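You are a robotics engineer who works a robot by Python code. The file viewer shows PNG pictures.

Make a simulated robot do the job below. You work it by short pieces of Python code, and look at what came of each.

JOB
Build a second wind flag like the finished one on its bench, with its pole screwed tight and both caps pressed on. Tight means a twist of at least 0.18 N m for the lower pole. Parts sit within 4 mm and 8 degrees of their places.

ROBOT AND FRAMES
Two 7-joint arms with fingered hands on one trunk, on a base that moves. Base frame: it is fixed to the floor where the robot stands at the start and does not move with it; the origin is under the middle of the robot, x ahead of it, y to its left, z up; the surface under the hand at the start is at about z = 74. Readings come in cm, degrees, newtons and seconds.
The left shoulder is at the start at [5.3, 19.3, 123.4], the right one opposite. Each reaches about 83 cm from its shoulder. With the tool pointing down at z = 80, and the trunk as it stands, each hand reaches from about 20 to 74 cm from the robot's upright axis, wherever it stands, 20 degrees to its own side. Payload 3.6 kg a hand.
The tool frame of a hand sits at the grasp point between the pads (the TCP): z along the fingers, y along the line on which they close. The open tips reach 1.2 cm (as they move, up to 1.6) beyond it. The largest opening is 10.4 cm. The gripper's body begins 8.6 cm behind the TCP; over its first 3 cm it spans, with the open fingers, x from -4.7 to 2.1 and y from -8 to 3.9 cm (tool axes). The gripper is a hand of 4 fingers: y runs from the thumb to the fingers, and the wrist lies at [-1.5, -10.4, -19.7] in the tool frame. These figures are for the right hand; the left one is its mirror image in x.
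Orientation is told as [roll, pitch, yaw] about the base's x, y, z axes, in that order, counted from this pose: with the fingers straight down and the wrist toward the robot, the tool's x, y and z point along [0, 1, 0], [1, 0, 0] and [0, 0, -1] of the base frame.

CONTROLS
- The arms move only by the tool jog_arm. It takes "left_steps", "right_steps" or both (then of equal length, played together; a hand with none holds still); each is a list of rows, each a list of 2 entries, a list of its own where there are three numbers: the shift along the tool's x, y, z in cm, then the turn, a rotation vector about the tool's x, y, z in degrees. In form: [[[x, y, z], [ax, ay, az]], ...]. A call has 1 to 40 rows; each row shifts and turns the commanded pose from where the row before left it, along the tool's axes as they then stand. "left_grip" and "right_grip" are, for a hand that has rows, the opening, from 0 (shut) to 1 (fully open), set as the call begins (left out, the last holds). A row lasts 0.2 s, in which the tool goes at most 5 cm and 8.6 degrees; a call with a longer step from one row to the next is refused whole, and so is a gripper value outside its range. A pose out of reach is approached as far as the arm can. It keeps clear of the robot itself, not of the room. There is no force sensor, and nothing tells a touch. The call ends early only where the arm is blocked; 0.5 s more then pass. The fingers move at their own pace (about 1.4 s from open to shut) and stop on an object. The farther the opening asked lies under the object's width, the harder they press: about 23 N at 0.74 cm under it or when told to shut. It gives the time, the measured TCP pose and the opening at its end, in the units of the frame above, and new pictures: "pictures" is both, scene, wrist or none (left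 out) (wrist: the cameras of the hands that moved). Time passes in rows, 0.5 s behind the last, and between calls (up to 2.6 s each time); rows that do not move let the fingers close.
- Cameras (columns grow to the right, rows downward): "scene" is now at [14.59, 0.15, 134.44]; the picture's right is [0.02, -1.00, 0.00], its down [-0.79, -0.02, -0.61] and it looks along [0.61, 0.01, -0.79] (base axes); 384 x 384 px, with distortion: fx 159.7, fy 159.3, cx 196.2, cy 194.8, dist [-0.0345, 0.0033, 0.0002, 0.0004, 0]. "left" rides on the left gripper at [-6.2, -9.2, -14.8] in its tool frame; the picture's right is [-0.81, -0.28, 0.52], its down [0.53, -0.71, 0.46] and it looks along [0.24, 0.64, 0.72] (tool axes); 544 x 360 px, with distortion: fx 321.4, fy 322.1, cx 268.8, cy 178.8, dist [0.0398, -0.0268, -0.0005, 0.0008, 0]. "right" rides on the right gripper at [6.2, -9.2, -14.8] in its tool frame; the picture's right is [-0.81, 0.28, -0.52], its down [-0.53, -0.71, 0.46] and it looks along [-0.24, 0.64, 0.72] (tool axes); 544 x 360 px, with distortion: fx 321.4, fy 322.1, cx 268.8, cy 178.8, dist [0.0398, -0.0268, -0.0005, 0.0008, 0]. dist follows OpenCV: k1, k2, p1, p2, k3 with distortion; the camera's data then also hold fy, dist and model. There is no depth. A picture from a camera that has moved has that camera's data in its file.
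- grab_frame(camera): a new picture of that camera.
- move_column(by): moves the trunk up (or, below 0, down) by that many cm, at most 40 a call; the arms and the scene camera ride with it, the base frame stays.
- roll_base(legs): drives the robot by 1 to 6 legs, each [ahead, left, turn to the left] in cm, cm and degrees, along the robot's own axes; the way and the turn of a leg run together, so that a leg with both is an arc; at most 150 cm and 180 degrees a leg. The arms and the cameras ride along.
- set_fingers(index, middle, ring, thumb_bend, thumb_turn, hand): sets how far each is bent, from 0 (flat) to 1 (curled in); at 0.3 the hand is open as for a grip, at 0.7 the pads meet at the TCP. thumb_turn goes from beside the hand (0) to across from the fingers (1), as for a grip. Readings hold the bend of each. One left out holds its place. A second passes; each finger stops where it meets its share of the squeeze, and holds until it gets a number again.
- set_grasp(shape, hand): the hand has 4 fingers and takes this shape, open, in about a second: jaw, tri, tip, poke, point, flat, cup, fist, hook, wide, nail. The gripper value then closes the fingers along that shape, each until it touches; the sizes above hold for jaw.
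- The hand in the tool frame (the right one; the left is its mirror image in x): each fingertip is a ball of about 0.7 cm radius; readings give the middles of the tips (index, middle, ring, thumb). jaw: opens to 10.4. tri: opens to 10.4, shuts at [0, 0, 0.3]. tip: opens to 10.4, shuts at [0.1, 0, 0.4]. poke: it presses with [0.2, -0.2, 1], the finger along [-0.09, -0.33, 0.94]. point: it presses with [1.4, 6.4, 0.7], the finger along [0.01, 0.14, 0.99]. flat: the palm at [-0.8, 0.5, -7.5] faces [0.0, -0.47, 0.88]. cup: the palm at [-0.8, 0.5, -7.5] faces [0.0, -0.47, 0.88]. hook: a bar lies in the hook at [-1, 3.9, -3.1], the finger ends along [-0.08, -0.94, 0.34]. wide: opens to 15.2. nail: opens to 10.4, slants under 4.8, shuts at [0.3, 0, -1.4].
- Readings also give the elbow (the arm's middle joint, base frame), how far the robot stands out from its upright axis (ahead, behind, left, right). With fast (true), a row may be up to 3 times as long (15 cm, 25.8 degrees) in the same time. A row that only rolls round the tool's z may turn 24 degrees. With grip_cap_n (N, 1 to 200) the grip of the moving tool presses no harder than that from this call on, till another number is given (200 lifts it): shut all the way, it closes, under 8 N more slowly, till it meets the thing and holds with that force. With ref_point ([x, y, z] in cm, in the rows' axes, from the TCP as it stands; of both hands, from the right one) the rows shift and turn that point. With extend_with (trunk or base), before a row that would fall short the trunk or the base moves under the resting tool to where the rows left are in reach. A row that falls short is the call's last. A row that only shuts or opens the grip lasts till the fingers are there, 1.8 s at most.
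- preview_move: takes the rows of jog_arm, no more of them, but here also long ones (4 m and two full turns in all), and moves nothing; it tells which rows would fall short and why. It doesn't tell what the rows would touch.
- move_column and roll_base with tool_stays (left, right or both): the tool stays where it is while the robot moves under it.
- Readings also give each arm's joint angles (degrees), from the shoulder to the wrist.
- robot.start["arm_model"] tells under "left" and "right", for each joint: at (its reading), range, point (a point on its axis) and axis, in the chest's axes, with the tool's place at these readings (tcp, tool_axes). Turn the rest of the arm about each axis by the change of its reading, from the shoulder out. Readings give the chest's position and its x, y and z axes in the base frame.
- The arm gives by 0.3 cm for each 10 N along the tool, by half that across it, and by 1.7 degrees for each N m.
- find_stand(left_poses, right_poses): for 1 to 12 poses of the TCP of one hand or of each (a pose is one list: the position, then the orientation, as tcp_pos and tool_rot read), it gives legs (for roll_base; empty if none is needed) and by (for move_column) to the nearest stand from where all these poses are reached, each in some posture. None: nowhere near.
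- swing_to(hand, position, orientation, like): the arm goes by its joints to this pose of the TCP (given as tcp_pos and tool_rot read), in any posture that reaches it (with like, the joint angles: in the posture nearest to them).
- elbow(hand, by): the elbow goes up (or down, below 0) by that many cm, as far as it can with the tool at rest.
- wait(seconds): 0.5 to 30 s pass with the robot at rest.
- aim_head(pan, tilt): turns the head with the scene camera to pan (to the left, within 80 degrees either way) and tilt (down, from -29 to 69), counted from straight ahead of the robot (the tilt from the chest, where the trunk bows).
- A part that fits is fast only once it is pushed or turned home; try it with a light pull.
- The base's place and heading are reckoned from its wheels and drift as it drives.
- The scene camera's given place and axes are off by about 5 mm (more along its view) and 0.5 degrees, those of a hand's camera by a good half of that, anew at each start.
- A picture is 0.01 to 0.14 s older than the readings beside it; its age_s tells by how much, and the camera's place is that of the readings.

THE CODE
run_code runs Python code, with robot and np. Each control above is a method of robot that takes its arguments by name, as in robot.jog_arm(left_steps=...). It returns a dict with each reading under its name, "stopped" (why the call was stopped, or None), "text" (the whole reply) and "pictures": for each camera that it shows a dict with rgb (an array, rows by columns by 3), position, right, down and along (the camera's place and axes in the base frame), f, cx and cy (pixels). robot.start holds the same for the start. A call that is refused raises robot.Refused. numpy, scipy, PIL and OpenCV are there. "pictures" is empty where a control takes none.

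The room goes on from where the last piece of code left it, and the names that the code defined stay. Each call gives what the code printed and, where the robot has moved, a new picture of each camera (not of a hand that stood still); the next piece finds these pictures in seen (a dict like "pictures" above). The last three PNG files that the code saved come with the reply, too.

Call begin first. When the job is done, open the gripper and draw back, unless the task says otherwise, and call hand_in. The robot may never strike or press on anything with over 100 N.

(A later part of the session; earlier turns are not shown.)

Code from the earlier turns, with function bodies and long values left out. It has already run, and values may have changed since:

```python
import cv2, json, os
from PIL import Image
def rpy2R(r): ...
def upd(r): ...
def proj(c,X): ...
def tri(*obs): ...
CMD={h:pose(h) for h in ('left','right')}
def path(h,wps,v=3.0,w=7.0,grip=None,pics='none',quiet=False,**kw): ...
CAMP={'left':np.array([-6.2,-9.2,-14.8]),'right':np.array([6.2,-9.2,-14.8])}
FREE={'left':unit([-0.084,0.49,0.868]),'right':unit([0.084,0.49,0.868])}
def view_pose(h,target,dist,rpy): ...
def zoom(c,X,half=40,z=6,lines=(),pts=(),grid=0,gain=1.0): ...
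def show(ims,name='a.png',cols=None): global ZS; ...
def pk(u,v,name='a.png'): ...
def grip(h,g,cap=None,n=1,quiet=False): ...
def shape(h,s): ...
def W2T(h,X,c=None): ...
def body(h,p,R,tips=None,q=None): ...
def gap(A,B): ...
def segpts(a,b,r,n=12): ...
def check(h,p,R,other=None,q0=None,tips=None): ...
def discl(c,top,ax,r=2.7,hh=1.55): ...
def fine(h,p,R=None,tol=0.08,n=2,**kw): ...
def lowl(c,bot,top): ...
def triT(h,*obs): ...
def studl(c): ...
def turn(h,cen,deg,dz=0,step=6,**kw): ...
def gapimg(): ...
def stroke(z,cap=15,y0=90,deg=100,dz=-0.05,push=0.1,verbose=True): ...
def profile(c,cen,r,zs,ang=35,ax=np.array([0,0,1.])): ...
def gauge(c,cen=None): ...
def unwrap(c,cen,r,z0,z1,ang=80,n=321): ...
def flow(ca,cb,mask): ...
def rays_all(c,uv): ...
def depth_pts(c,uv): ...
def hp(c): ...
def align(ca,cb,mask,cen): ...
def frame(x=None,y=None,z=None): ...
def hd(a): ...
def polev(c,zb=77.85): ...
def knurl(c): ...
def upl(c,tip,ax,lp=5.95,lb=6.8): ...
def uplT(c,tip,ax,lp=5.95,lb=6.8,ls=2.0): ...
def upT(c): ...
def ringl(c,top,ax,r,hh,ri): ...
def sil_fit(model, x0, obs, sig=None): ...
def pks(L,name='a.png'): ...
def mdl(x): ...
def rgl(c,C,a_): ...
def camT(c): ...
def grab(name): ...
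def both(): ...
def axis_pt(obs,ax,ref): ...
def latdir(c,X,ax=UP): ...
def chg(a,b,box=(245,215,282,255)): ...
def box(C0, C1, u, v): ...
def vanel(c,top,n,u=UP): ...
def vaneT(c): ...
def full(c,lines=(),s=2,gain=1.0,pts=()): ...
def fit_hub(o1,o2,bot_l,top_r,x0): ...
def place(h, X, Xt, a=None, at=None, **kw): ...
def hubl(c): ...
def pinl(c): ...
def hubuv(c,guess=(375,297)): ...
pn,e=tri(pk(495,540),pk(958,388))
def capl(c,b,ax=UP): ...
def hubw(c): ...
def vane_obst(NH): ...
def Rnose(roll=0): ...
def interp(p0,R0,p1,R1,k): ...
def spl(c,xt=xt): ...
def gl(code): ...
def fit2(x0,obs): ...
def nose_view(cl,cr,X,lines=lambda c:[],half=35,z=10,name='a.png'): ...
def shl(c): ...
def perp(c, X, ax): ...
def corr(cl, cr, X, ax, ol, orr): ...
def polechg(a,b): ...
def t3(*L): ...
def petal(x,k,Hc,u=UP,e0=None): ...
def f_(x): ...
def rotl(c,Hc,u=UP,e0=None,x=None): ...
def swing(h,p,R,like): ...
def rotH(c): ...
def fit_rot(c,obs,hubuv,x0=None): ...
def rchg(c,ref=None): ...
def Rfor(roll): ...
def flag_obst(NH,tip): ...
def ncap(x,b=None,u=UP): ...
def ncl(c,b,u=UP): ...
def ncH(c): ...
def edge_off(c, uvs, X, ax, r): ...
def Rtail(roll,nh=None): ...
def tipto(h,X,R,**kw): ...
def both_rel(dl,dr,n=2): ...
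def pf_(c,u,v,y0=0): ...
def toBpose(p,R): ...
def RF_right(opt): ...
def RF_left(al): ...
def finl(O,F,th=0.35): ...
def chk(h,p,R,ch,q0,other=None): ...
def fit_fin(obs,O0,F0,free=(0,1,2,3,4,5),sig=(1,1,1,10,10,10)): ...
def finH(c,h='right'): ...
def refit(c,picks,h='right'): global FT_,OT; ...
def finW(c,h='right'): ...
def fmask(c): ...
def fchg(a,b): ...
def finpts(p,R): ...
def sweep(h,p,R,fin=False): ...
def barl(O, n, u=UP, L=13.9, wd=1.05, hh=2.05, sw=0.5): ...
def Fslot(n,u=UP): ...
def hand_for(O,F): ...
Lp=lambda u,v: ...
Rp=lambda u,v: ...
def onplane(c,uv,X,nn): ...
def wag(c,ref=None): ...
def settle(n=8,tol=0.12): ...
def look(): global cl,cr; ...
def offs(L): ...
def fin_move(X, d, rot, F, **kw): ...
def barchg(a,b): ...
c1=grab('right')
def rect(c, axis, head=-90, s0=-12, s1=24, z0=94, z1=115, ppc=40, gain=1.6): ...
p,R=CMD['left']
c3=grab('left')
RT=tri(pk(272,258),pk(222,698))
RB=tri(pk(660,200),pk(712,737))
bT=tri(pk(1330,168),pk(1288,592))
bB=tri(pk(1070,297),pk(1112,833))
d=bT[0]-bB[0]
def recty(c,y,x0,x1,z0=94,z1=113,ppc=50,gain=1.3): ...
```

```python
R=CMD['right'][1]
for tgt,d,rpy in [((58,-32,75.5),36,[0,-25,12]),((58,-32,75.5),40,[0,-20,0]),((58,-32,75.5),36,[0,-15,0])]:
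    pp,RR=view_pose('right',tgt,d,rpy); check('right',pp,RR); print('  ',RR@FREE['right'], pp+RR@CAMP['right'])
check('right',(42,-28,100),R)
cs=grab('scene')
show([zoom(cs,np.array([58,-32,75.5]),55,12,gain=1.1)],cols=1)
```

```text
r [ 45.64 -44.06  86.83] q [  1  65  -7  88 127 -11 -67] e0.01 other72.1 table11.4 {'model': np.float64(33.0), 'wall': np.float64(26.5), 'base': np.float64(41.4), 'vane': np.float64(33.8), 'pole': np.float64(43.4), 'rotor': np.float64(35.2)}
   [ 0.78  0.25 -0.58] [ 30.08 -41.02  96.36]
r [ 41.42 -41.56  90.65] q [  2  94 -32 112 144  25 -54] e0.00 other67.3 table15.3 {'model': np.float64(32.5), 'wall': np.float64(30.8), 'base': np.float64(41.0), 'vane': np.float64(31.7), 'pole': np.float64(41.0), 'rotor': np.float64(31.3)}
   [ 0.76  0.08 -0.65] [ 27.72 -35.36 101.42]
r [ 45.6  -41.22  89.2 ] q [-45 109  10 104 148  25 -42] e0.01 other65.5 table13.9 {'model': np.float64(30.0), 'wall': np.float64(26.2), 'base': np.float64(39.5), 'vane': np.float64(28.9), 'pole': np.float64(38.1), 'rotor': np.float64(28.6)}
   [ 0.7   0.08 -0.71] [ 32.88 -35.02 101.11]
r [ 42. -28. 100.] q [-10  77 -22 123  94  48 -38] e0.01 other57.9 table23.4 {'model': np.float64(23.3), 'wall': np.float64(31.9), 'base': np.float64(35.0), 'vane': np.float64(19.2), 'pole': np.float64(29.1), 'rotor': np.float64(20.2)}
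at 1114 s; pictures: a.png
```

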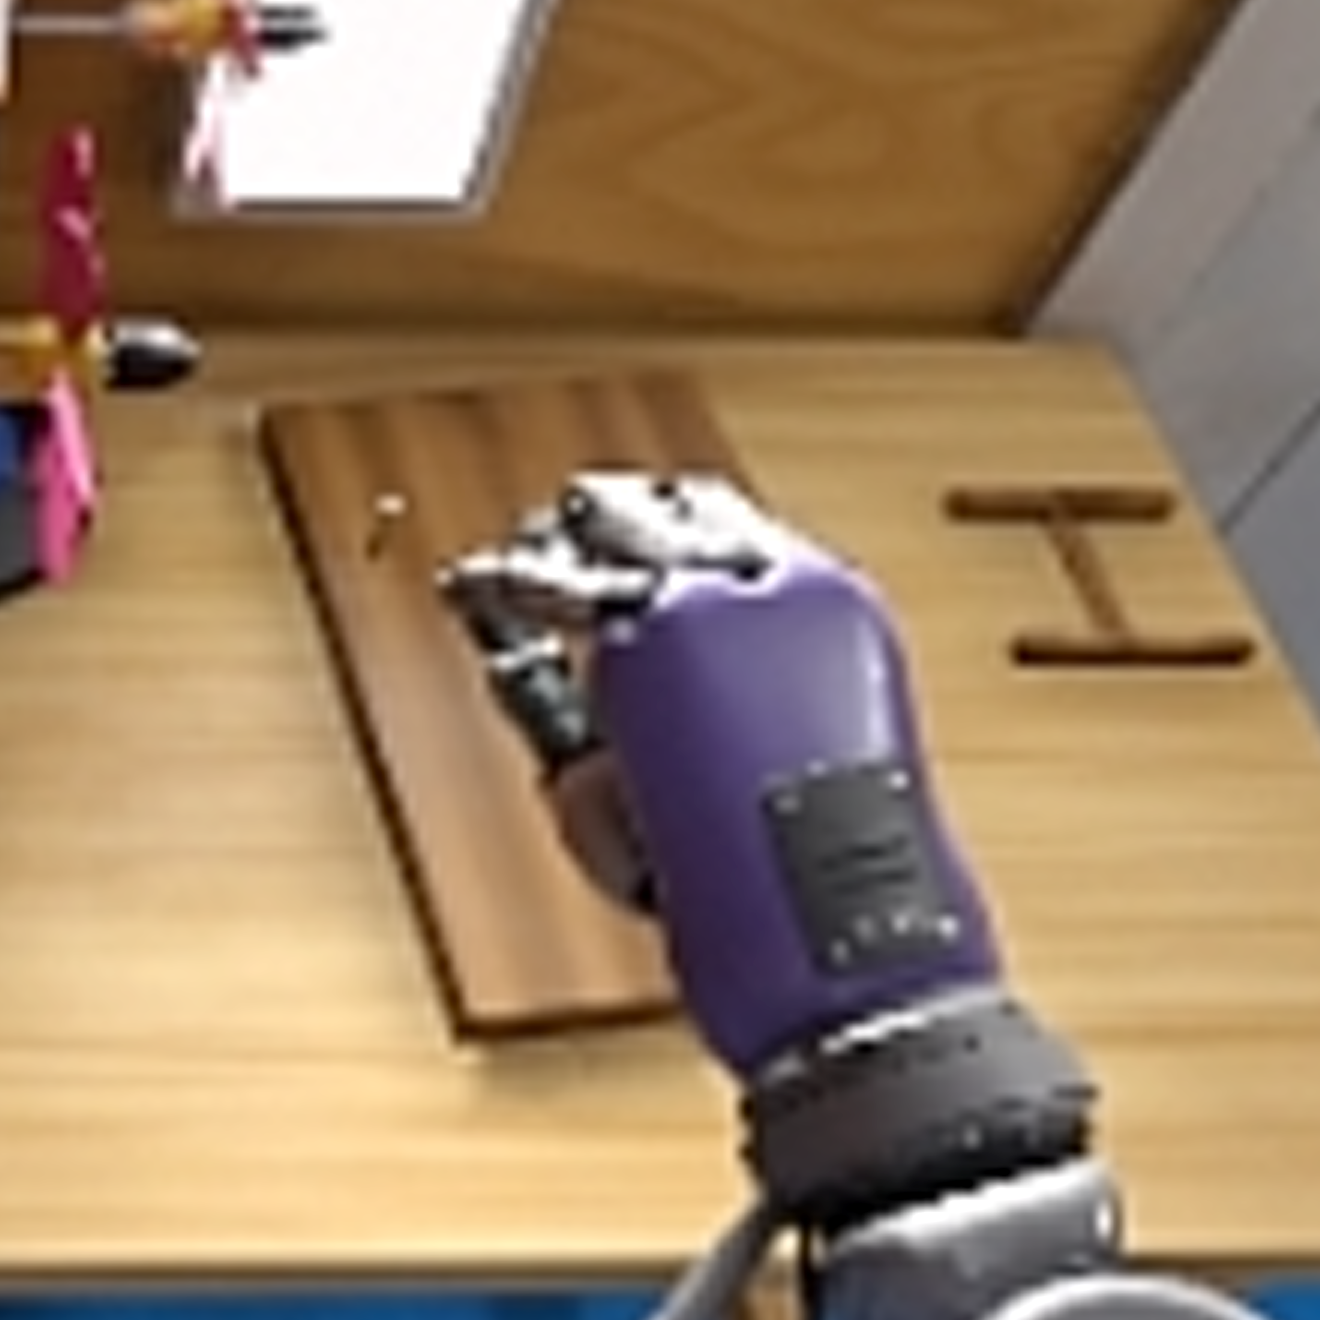

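```python
R=CMD['right'][1]
R2=rpy2R([0,-50,22])
check('right',(44,-19,94),R); check('right',(46,-17,85),R2)
print(robot.preview_move.__doc__ if hasattr(robot.preview_move,'__doc__') else '')
path('right',[(np.array([43,-19,98.]),R),(np.array([44,-19,92.]),R),(np.array([45,-17,86.]),R2)],v=2.5,w=5)
robot.wait(seconds=0.5)
c4=grab('right')
Image.fromarray(full(c4,s=2,gain=1.4)).save('b.png')
Image.fromarray(np.hstack([rect(c4,pn,s0=-8,s1=8,z0=73,z1=104,ppc=40),rect(c4,(68,-4.3),s0=-8,s1=8,z0=73,z1=104,ppc=40)])).save('a.png')
```

```text
r [ 44. -19.  94.] q [  5  51 -33 116  90  36 -55] e0.00 other49.1 table17.4 {'model': np.float64(18.0), 'wall': np.float64(29.3), 'base': np.float64(24.3), 'vane': np.float64(11.1), 'pole': np.float64(19.9), 'rotor': np.float64(11.1)}
r [ 46. -17.  85.] q [ 21  50 -50  98  78  30 -35] e0.01 other47.9 table9.1 {'model': np.float64(17.6), 'wall': np.float64(26.8), 'base': np.float64(16.3), 'vane': np.float64(11.8), 'pole': np.float64(17.4), 'rotor': np.float64(10.0)}
None
r t 1116.4 p [ 45.18 -17.05  86.07] rpy [  0.3 -50.3  22. ] w 0.0 err [ 0.18 -0.05  0.07] [ 0.3 -0.2  0.2] J [ 14  49 -41 101  73  26 -34]
at 1117 s; pictures: scene, right, b.png, a.png
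```

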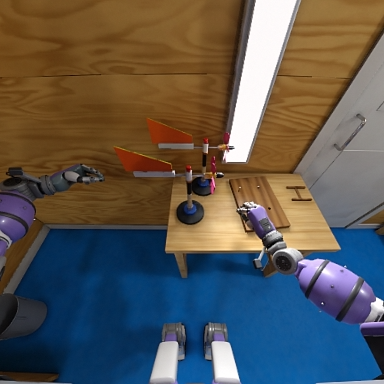

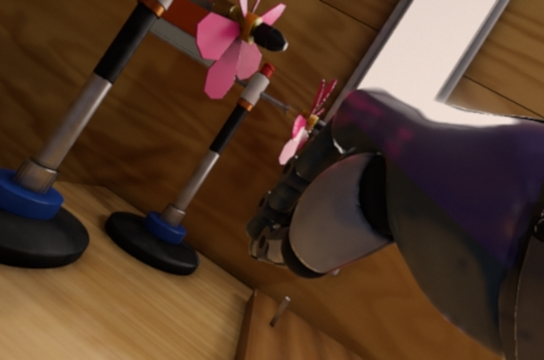

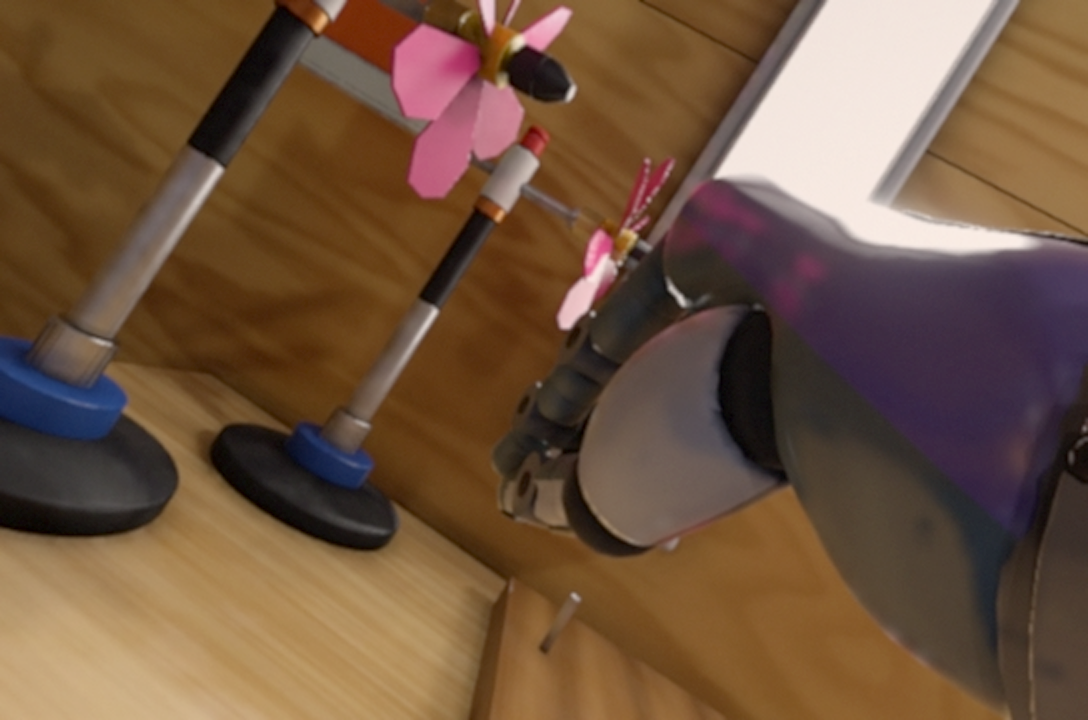

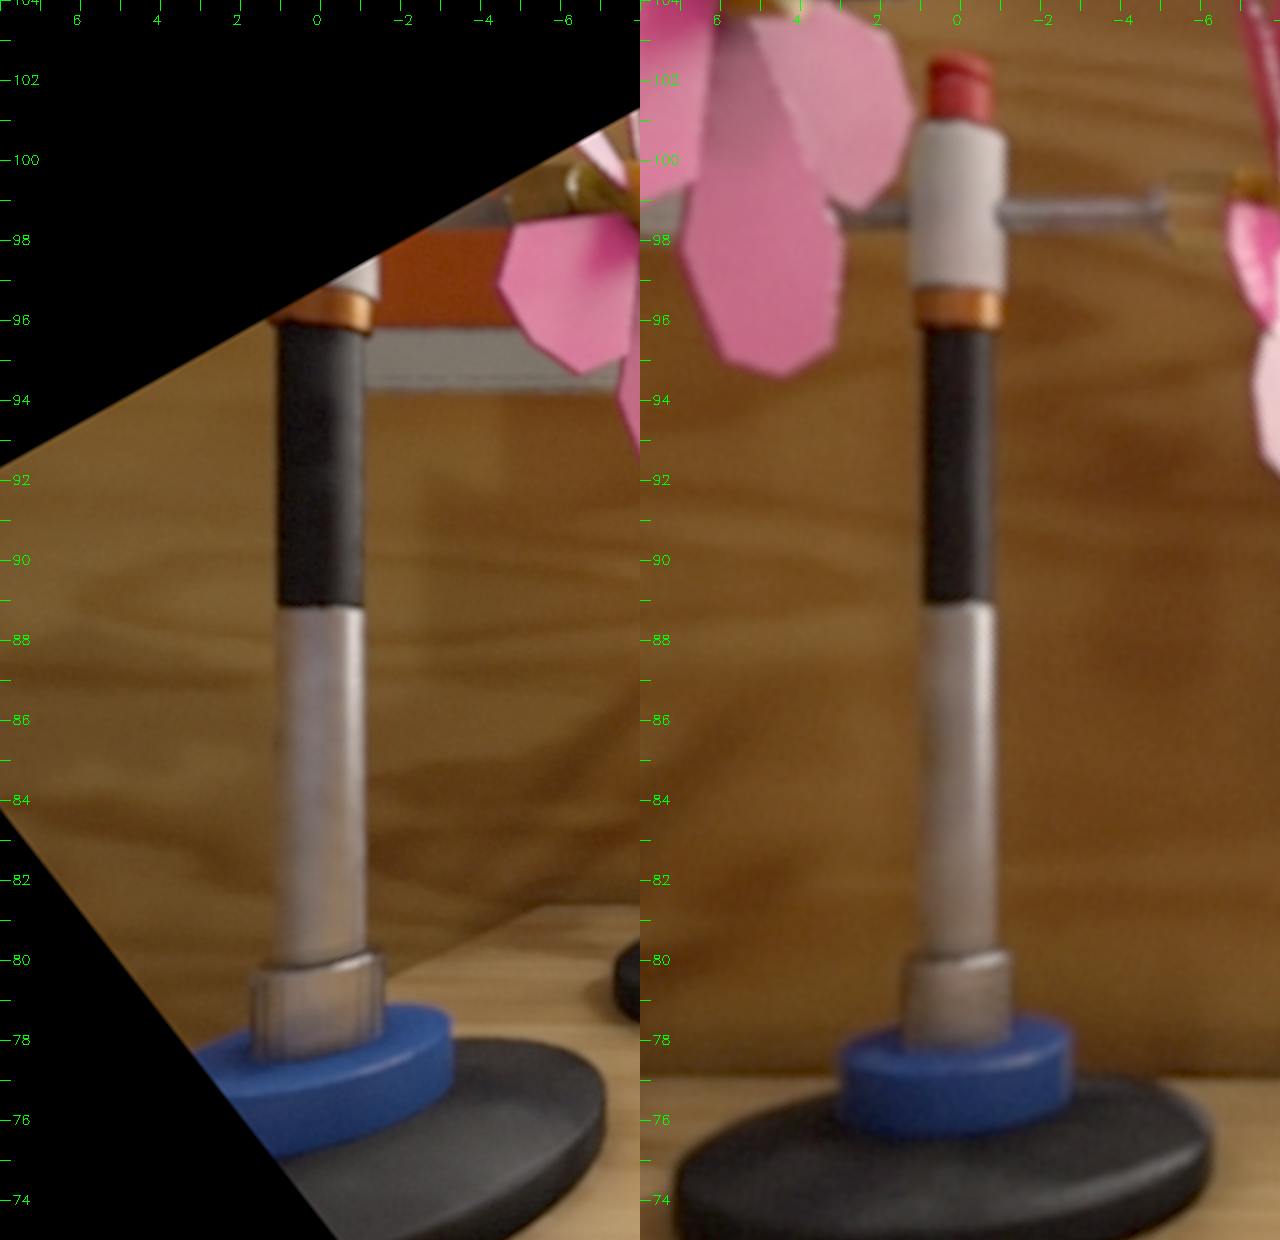

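```python
R3=rpy2R([0,-35,12])
pp,RR=view_pose('right',(58,-32,75.5),38,[0,-35,12]); check('right',pp,RR)
check('right',(43,-26,90),R3)
path('right',[(np.array([43,-22,90.]),R2),(np.array([42,-34,89.]),R3),(pp+[0,0,3],RR)],v=3,w=5)
robot.wait(seconds=0.5)
c5=grab('right')
Image.fromarray(full(c5,s=2,gain=1.3)).save('b.png')
```

```text
r [ 42.21 -44.96  84.99] q [ 14  78 -47  84  64  33  10] e0.01 other75.1 table9.5 {'model': np.float64(36.3), 'wall': np.float64(30.7), 'base': np.float64(42.3), 'vane': np.float64(36.0), 'pole': np.float64(45.2), 'rotor': np.float64(37.1)}
r [ 43. -26.  90.] q [ 19  73 -49 119 128  34 -66] e0.01 other55.9 table14.5 {'model': np.float64(21.4), 'wall': np.float64(30.1), 'base': np.float64(26.9), 'vane': np.float64(17.1), 'pole': np.float64(26.6), 'rotor': np.float64(17.9)}
r t 1119.7 p [ 42.32 -44.92  88.21] rpy [  0.3 -35.2  12. ] w 0.0 err [0.11 0.03 0.22] [ 0.3 -0.1  0.2] J [  0  82 -31  89  65  31  10]
at 1120 s; pictures: scene, right, b.png
```

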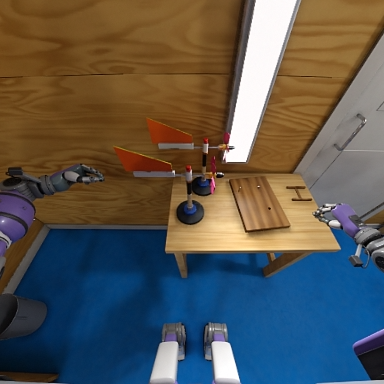

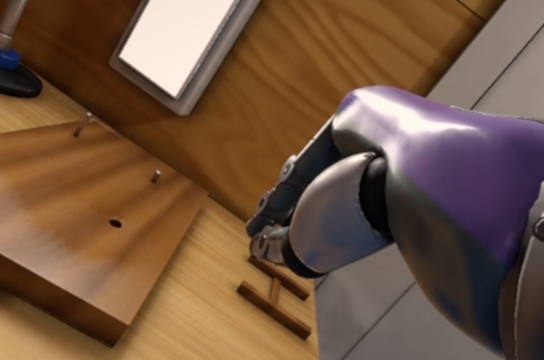

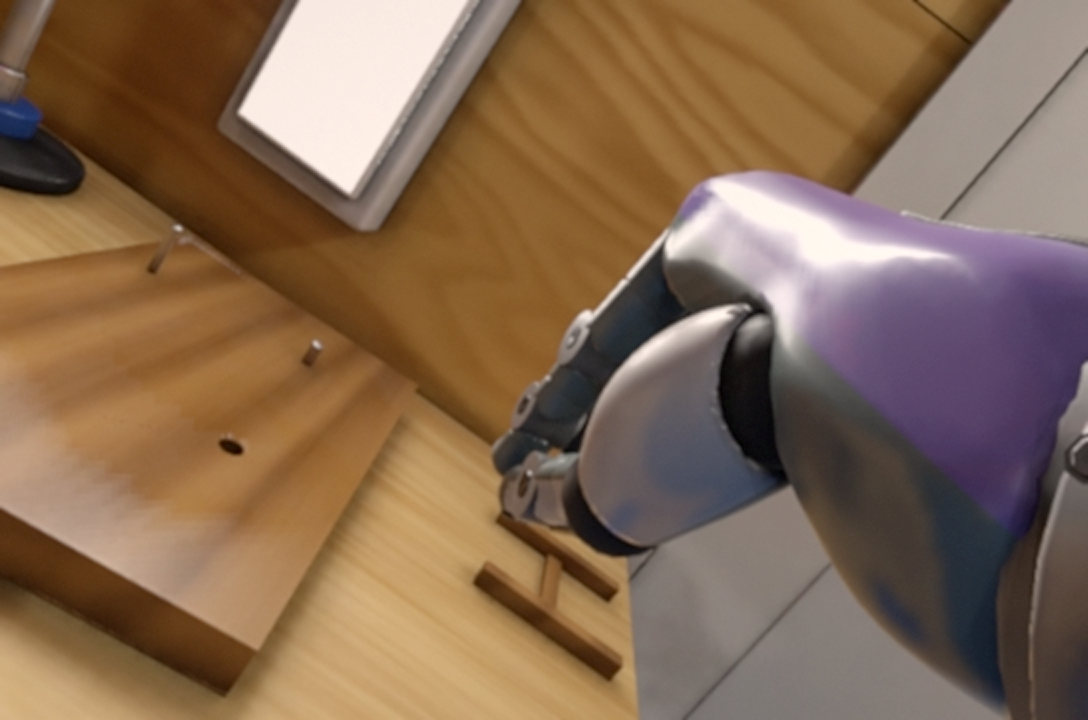

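```python
Rl=CMD['left'][1]; Rl2=rpy2R([-70,0,10])
check('left',(44,36,101),Rl2)
path('left',[(np.array([47,35,100.]),rpy2R([-78,5,2])),(np.array([42,38,101.]),Rl2)],v=2.5,w=5)
path('right',[(np.array([39,-45,95.]),CMD['right'][1])],v=2.5)
grip('left',1.0,cap=200,n=3); grip('right',1.0,cap=200,n=3)
s0=grab('scene')
upd(robot.wait(seconds=5))
s1=grab('scene'); c6=grab('left')
print('change',chg(s0,s1,(110,140,228,226)))
show([zoom(s1,(175,170),68,10,gain=1.15)],cols=1)
Image.fromarray(full(c6,s=2,gain=1.3)).save('b.png')
```

```text
l [ 44.  36. 101.] q [  8  46  22  89 115 -60   3] e0.01 other76.6 table99.0 {'model': np.float64(27.3), 'wall': np.float64(27.5), 'base': np.float64(36.2), 'vane': np.float64(15.4), 'pole': np.float64(32.2), 'rotor': np.float64(38.7)}
l t 1121.6 p [ 41.94  38.15 101.02] rpy [-69.8  -0.1  10.3] w 0.0 err [-0.06  0.15  0.02] [ 0.2 -0.1  0.3] J [ -2  55  21  87 130 -55  -5]
r t 1122.8 p [ 39.12 -44.97  95.24] rpy [  0.3 -35.2  11.9] w 0.0 err [0.12 0.03 0.24] [ 0.3 -0.1  0.1] J [ -7 105 -41 104  89  49   2]
grip 1.0 w 10.07 tips [[-0.95, 5.78, 0.28], [0.91, 5.91, 0.43], [2.51, -0.7, -5.46], [0.0, -6.01, 0.13]] bend [0.31, 0.3, 0.95, 0.32, 0.97]
grip 1.0 w 9.85 tips [[0.52, 5.84, 0.25], [-1.09, 5.93, 0.43], [-2.66, 5.88, 0.13], [-0.02, -5.95, 0.18]] bend [0.3, 0.3, 0.3, 0.34, 0.97]
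change (0.0, -0.0, 0.999)
at 1135 s; pictures: scene, right, left, a.png, b.png
```

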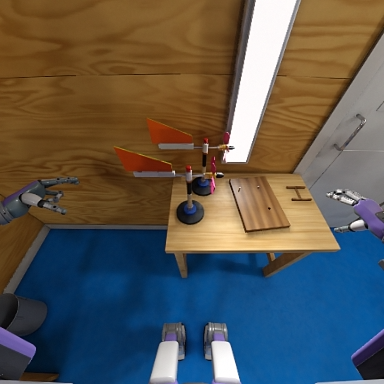

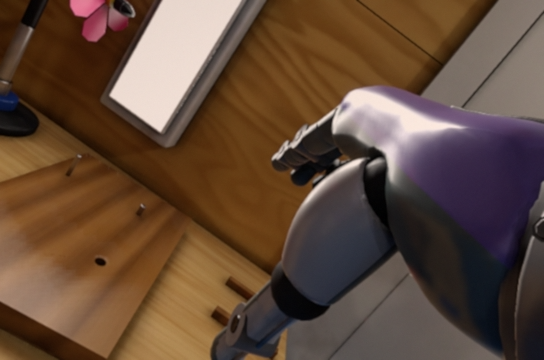

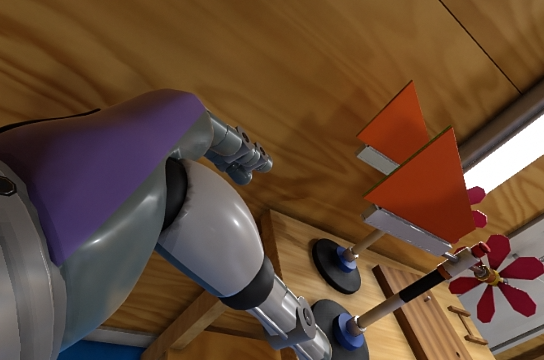

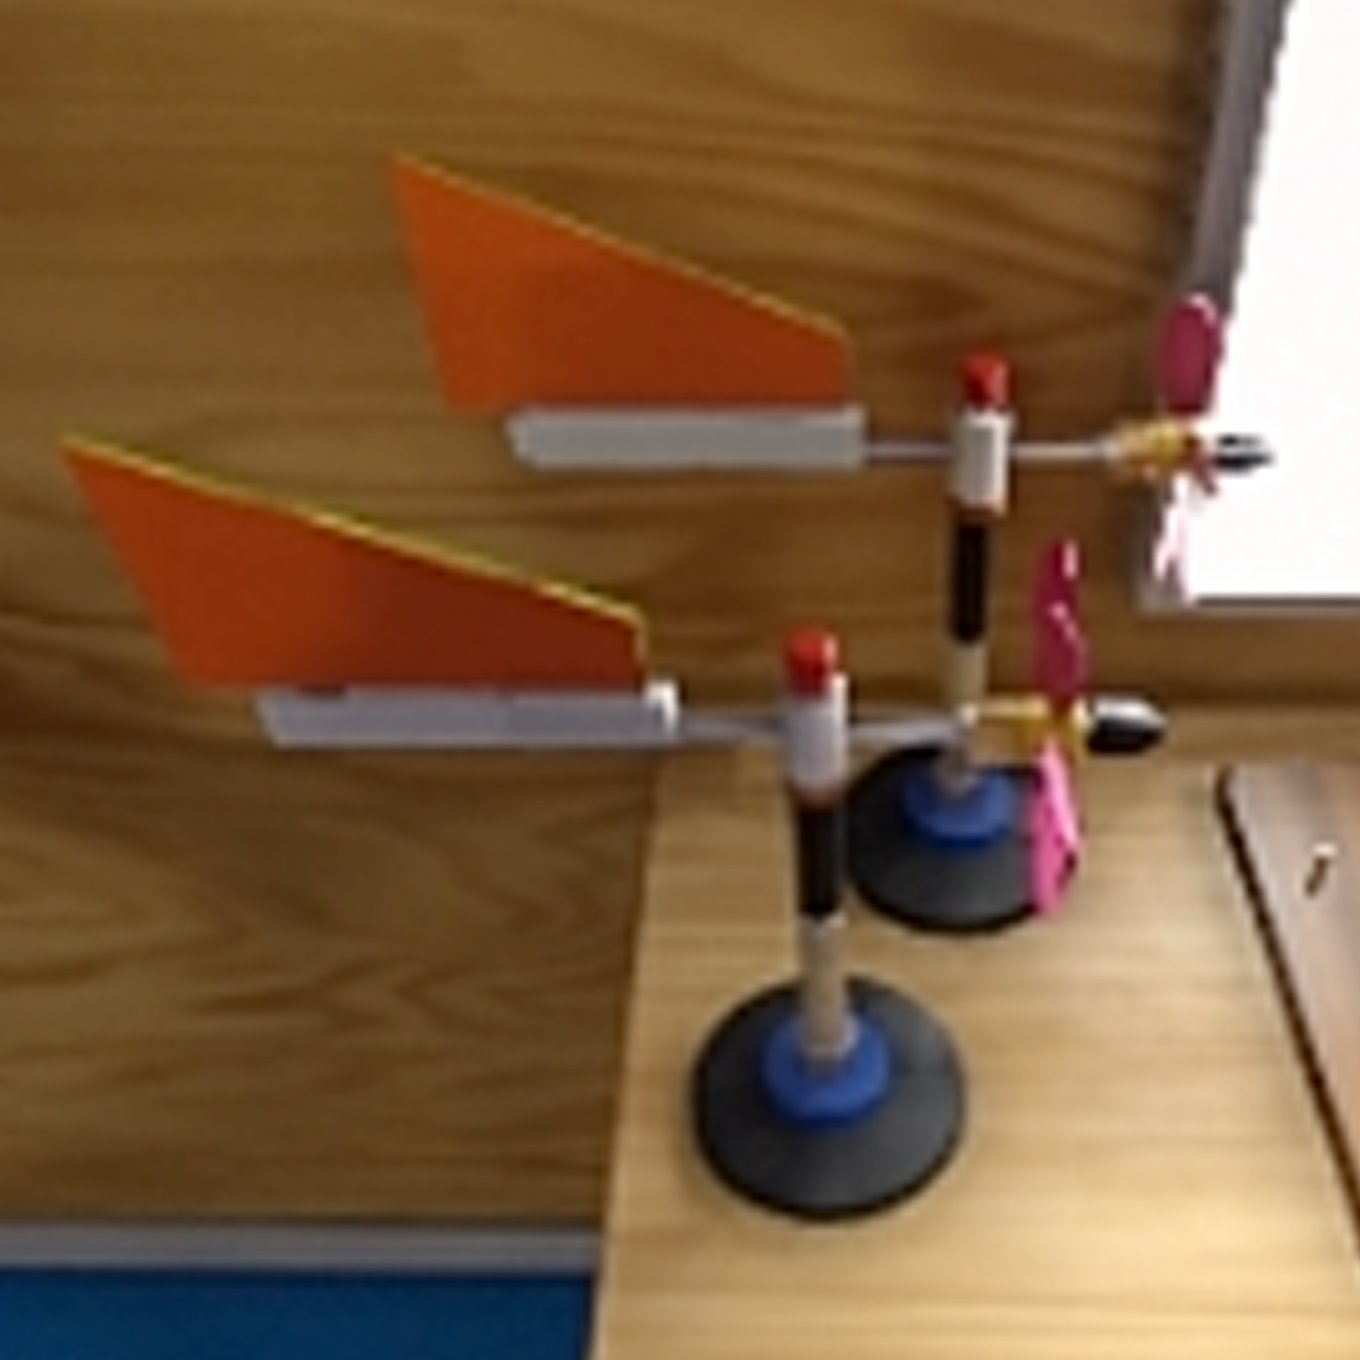

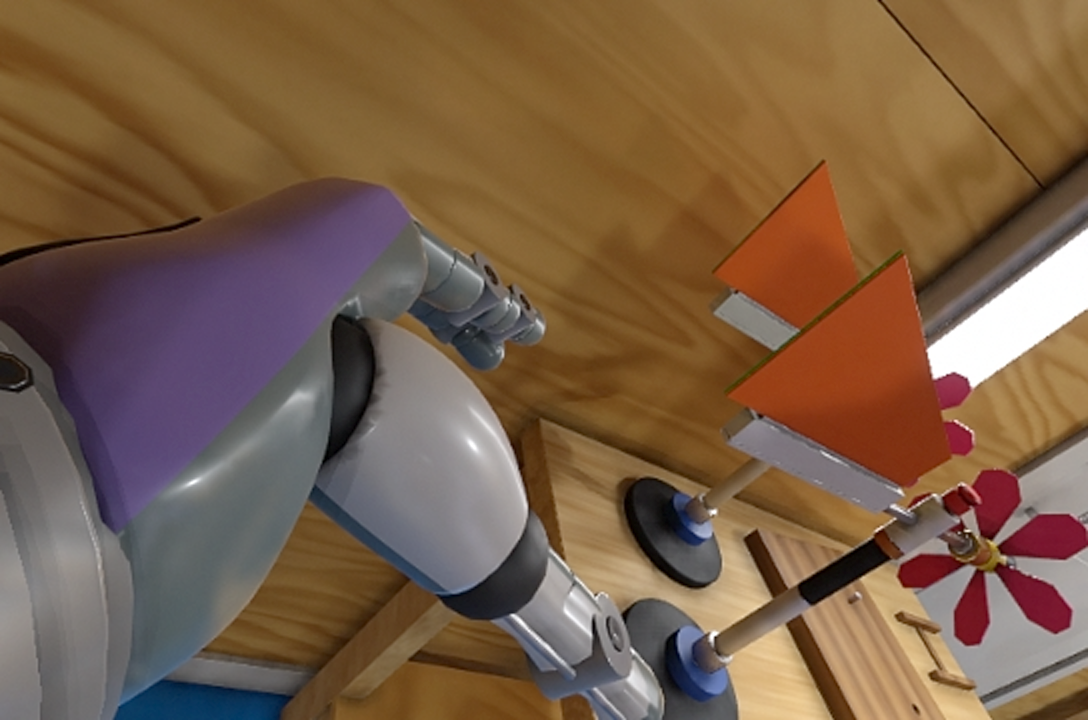

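Request:
hand_in()

```text
Handed in.
```

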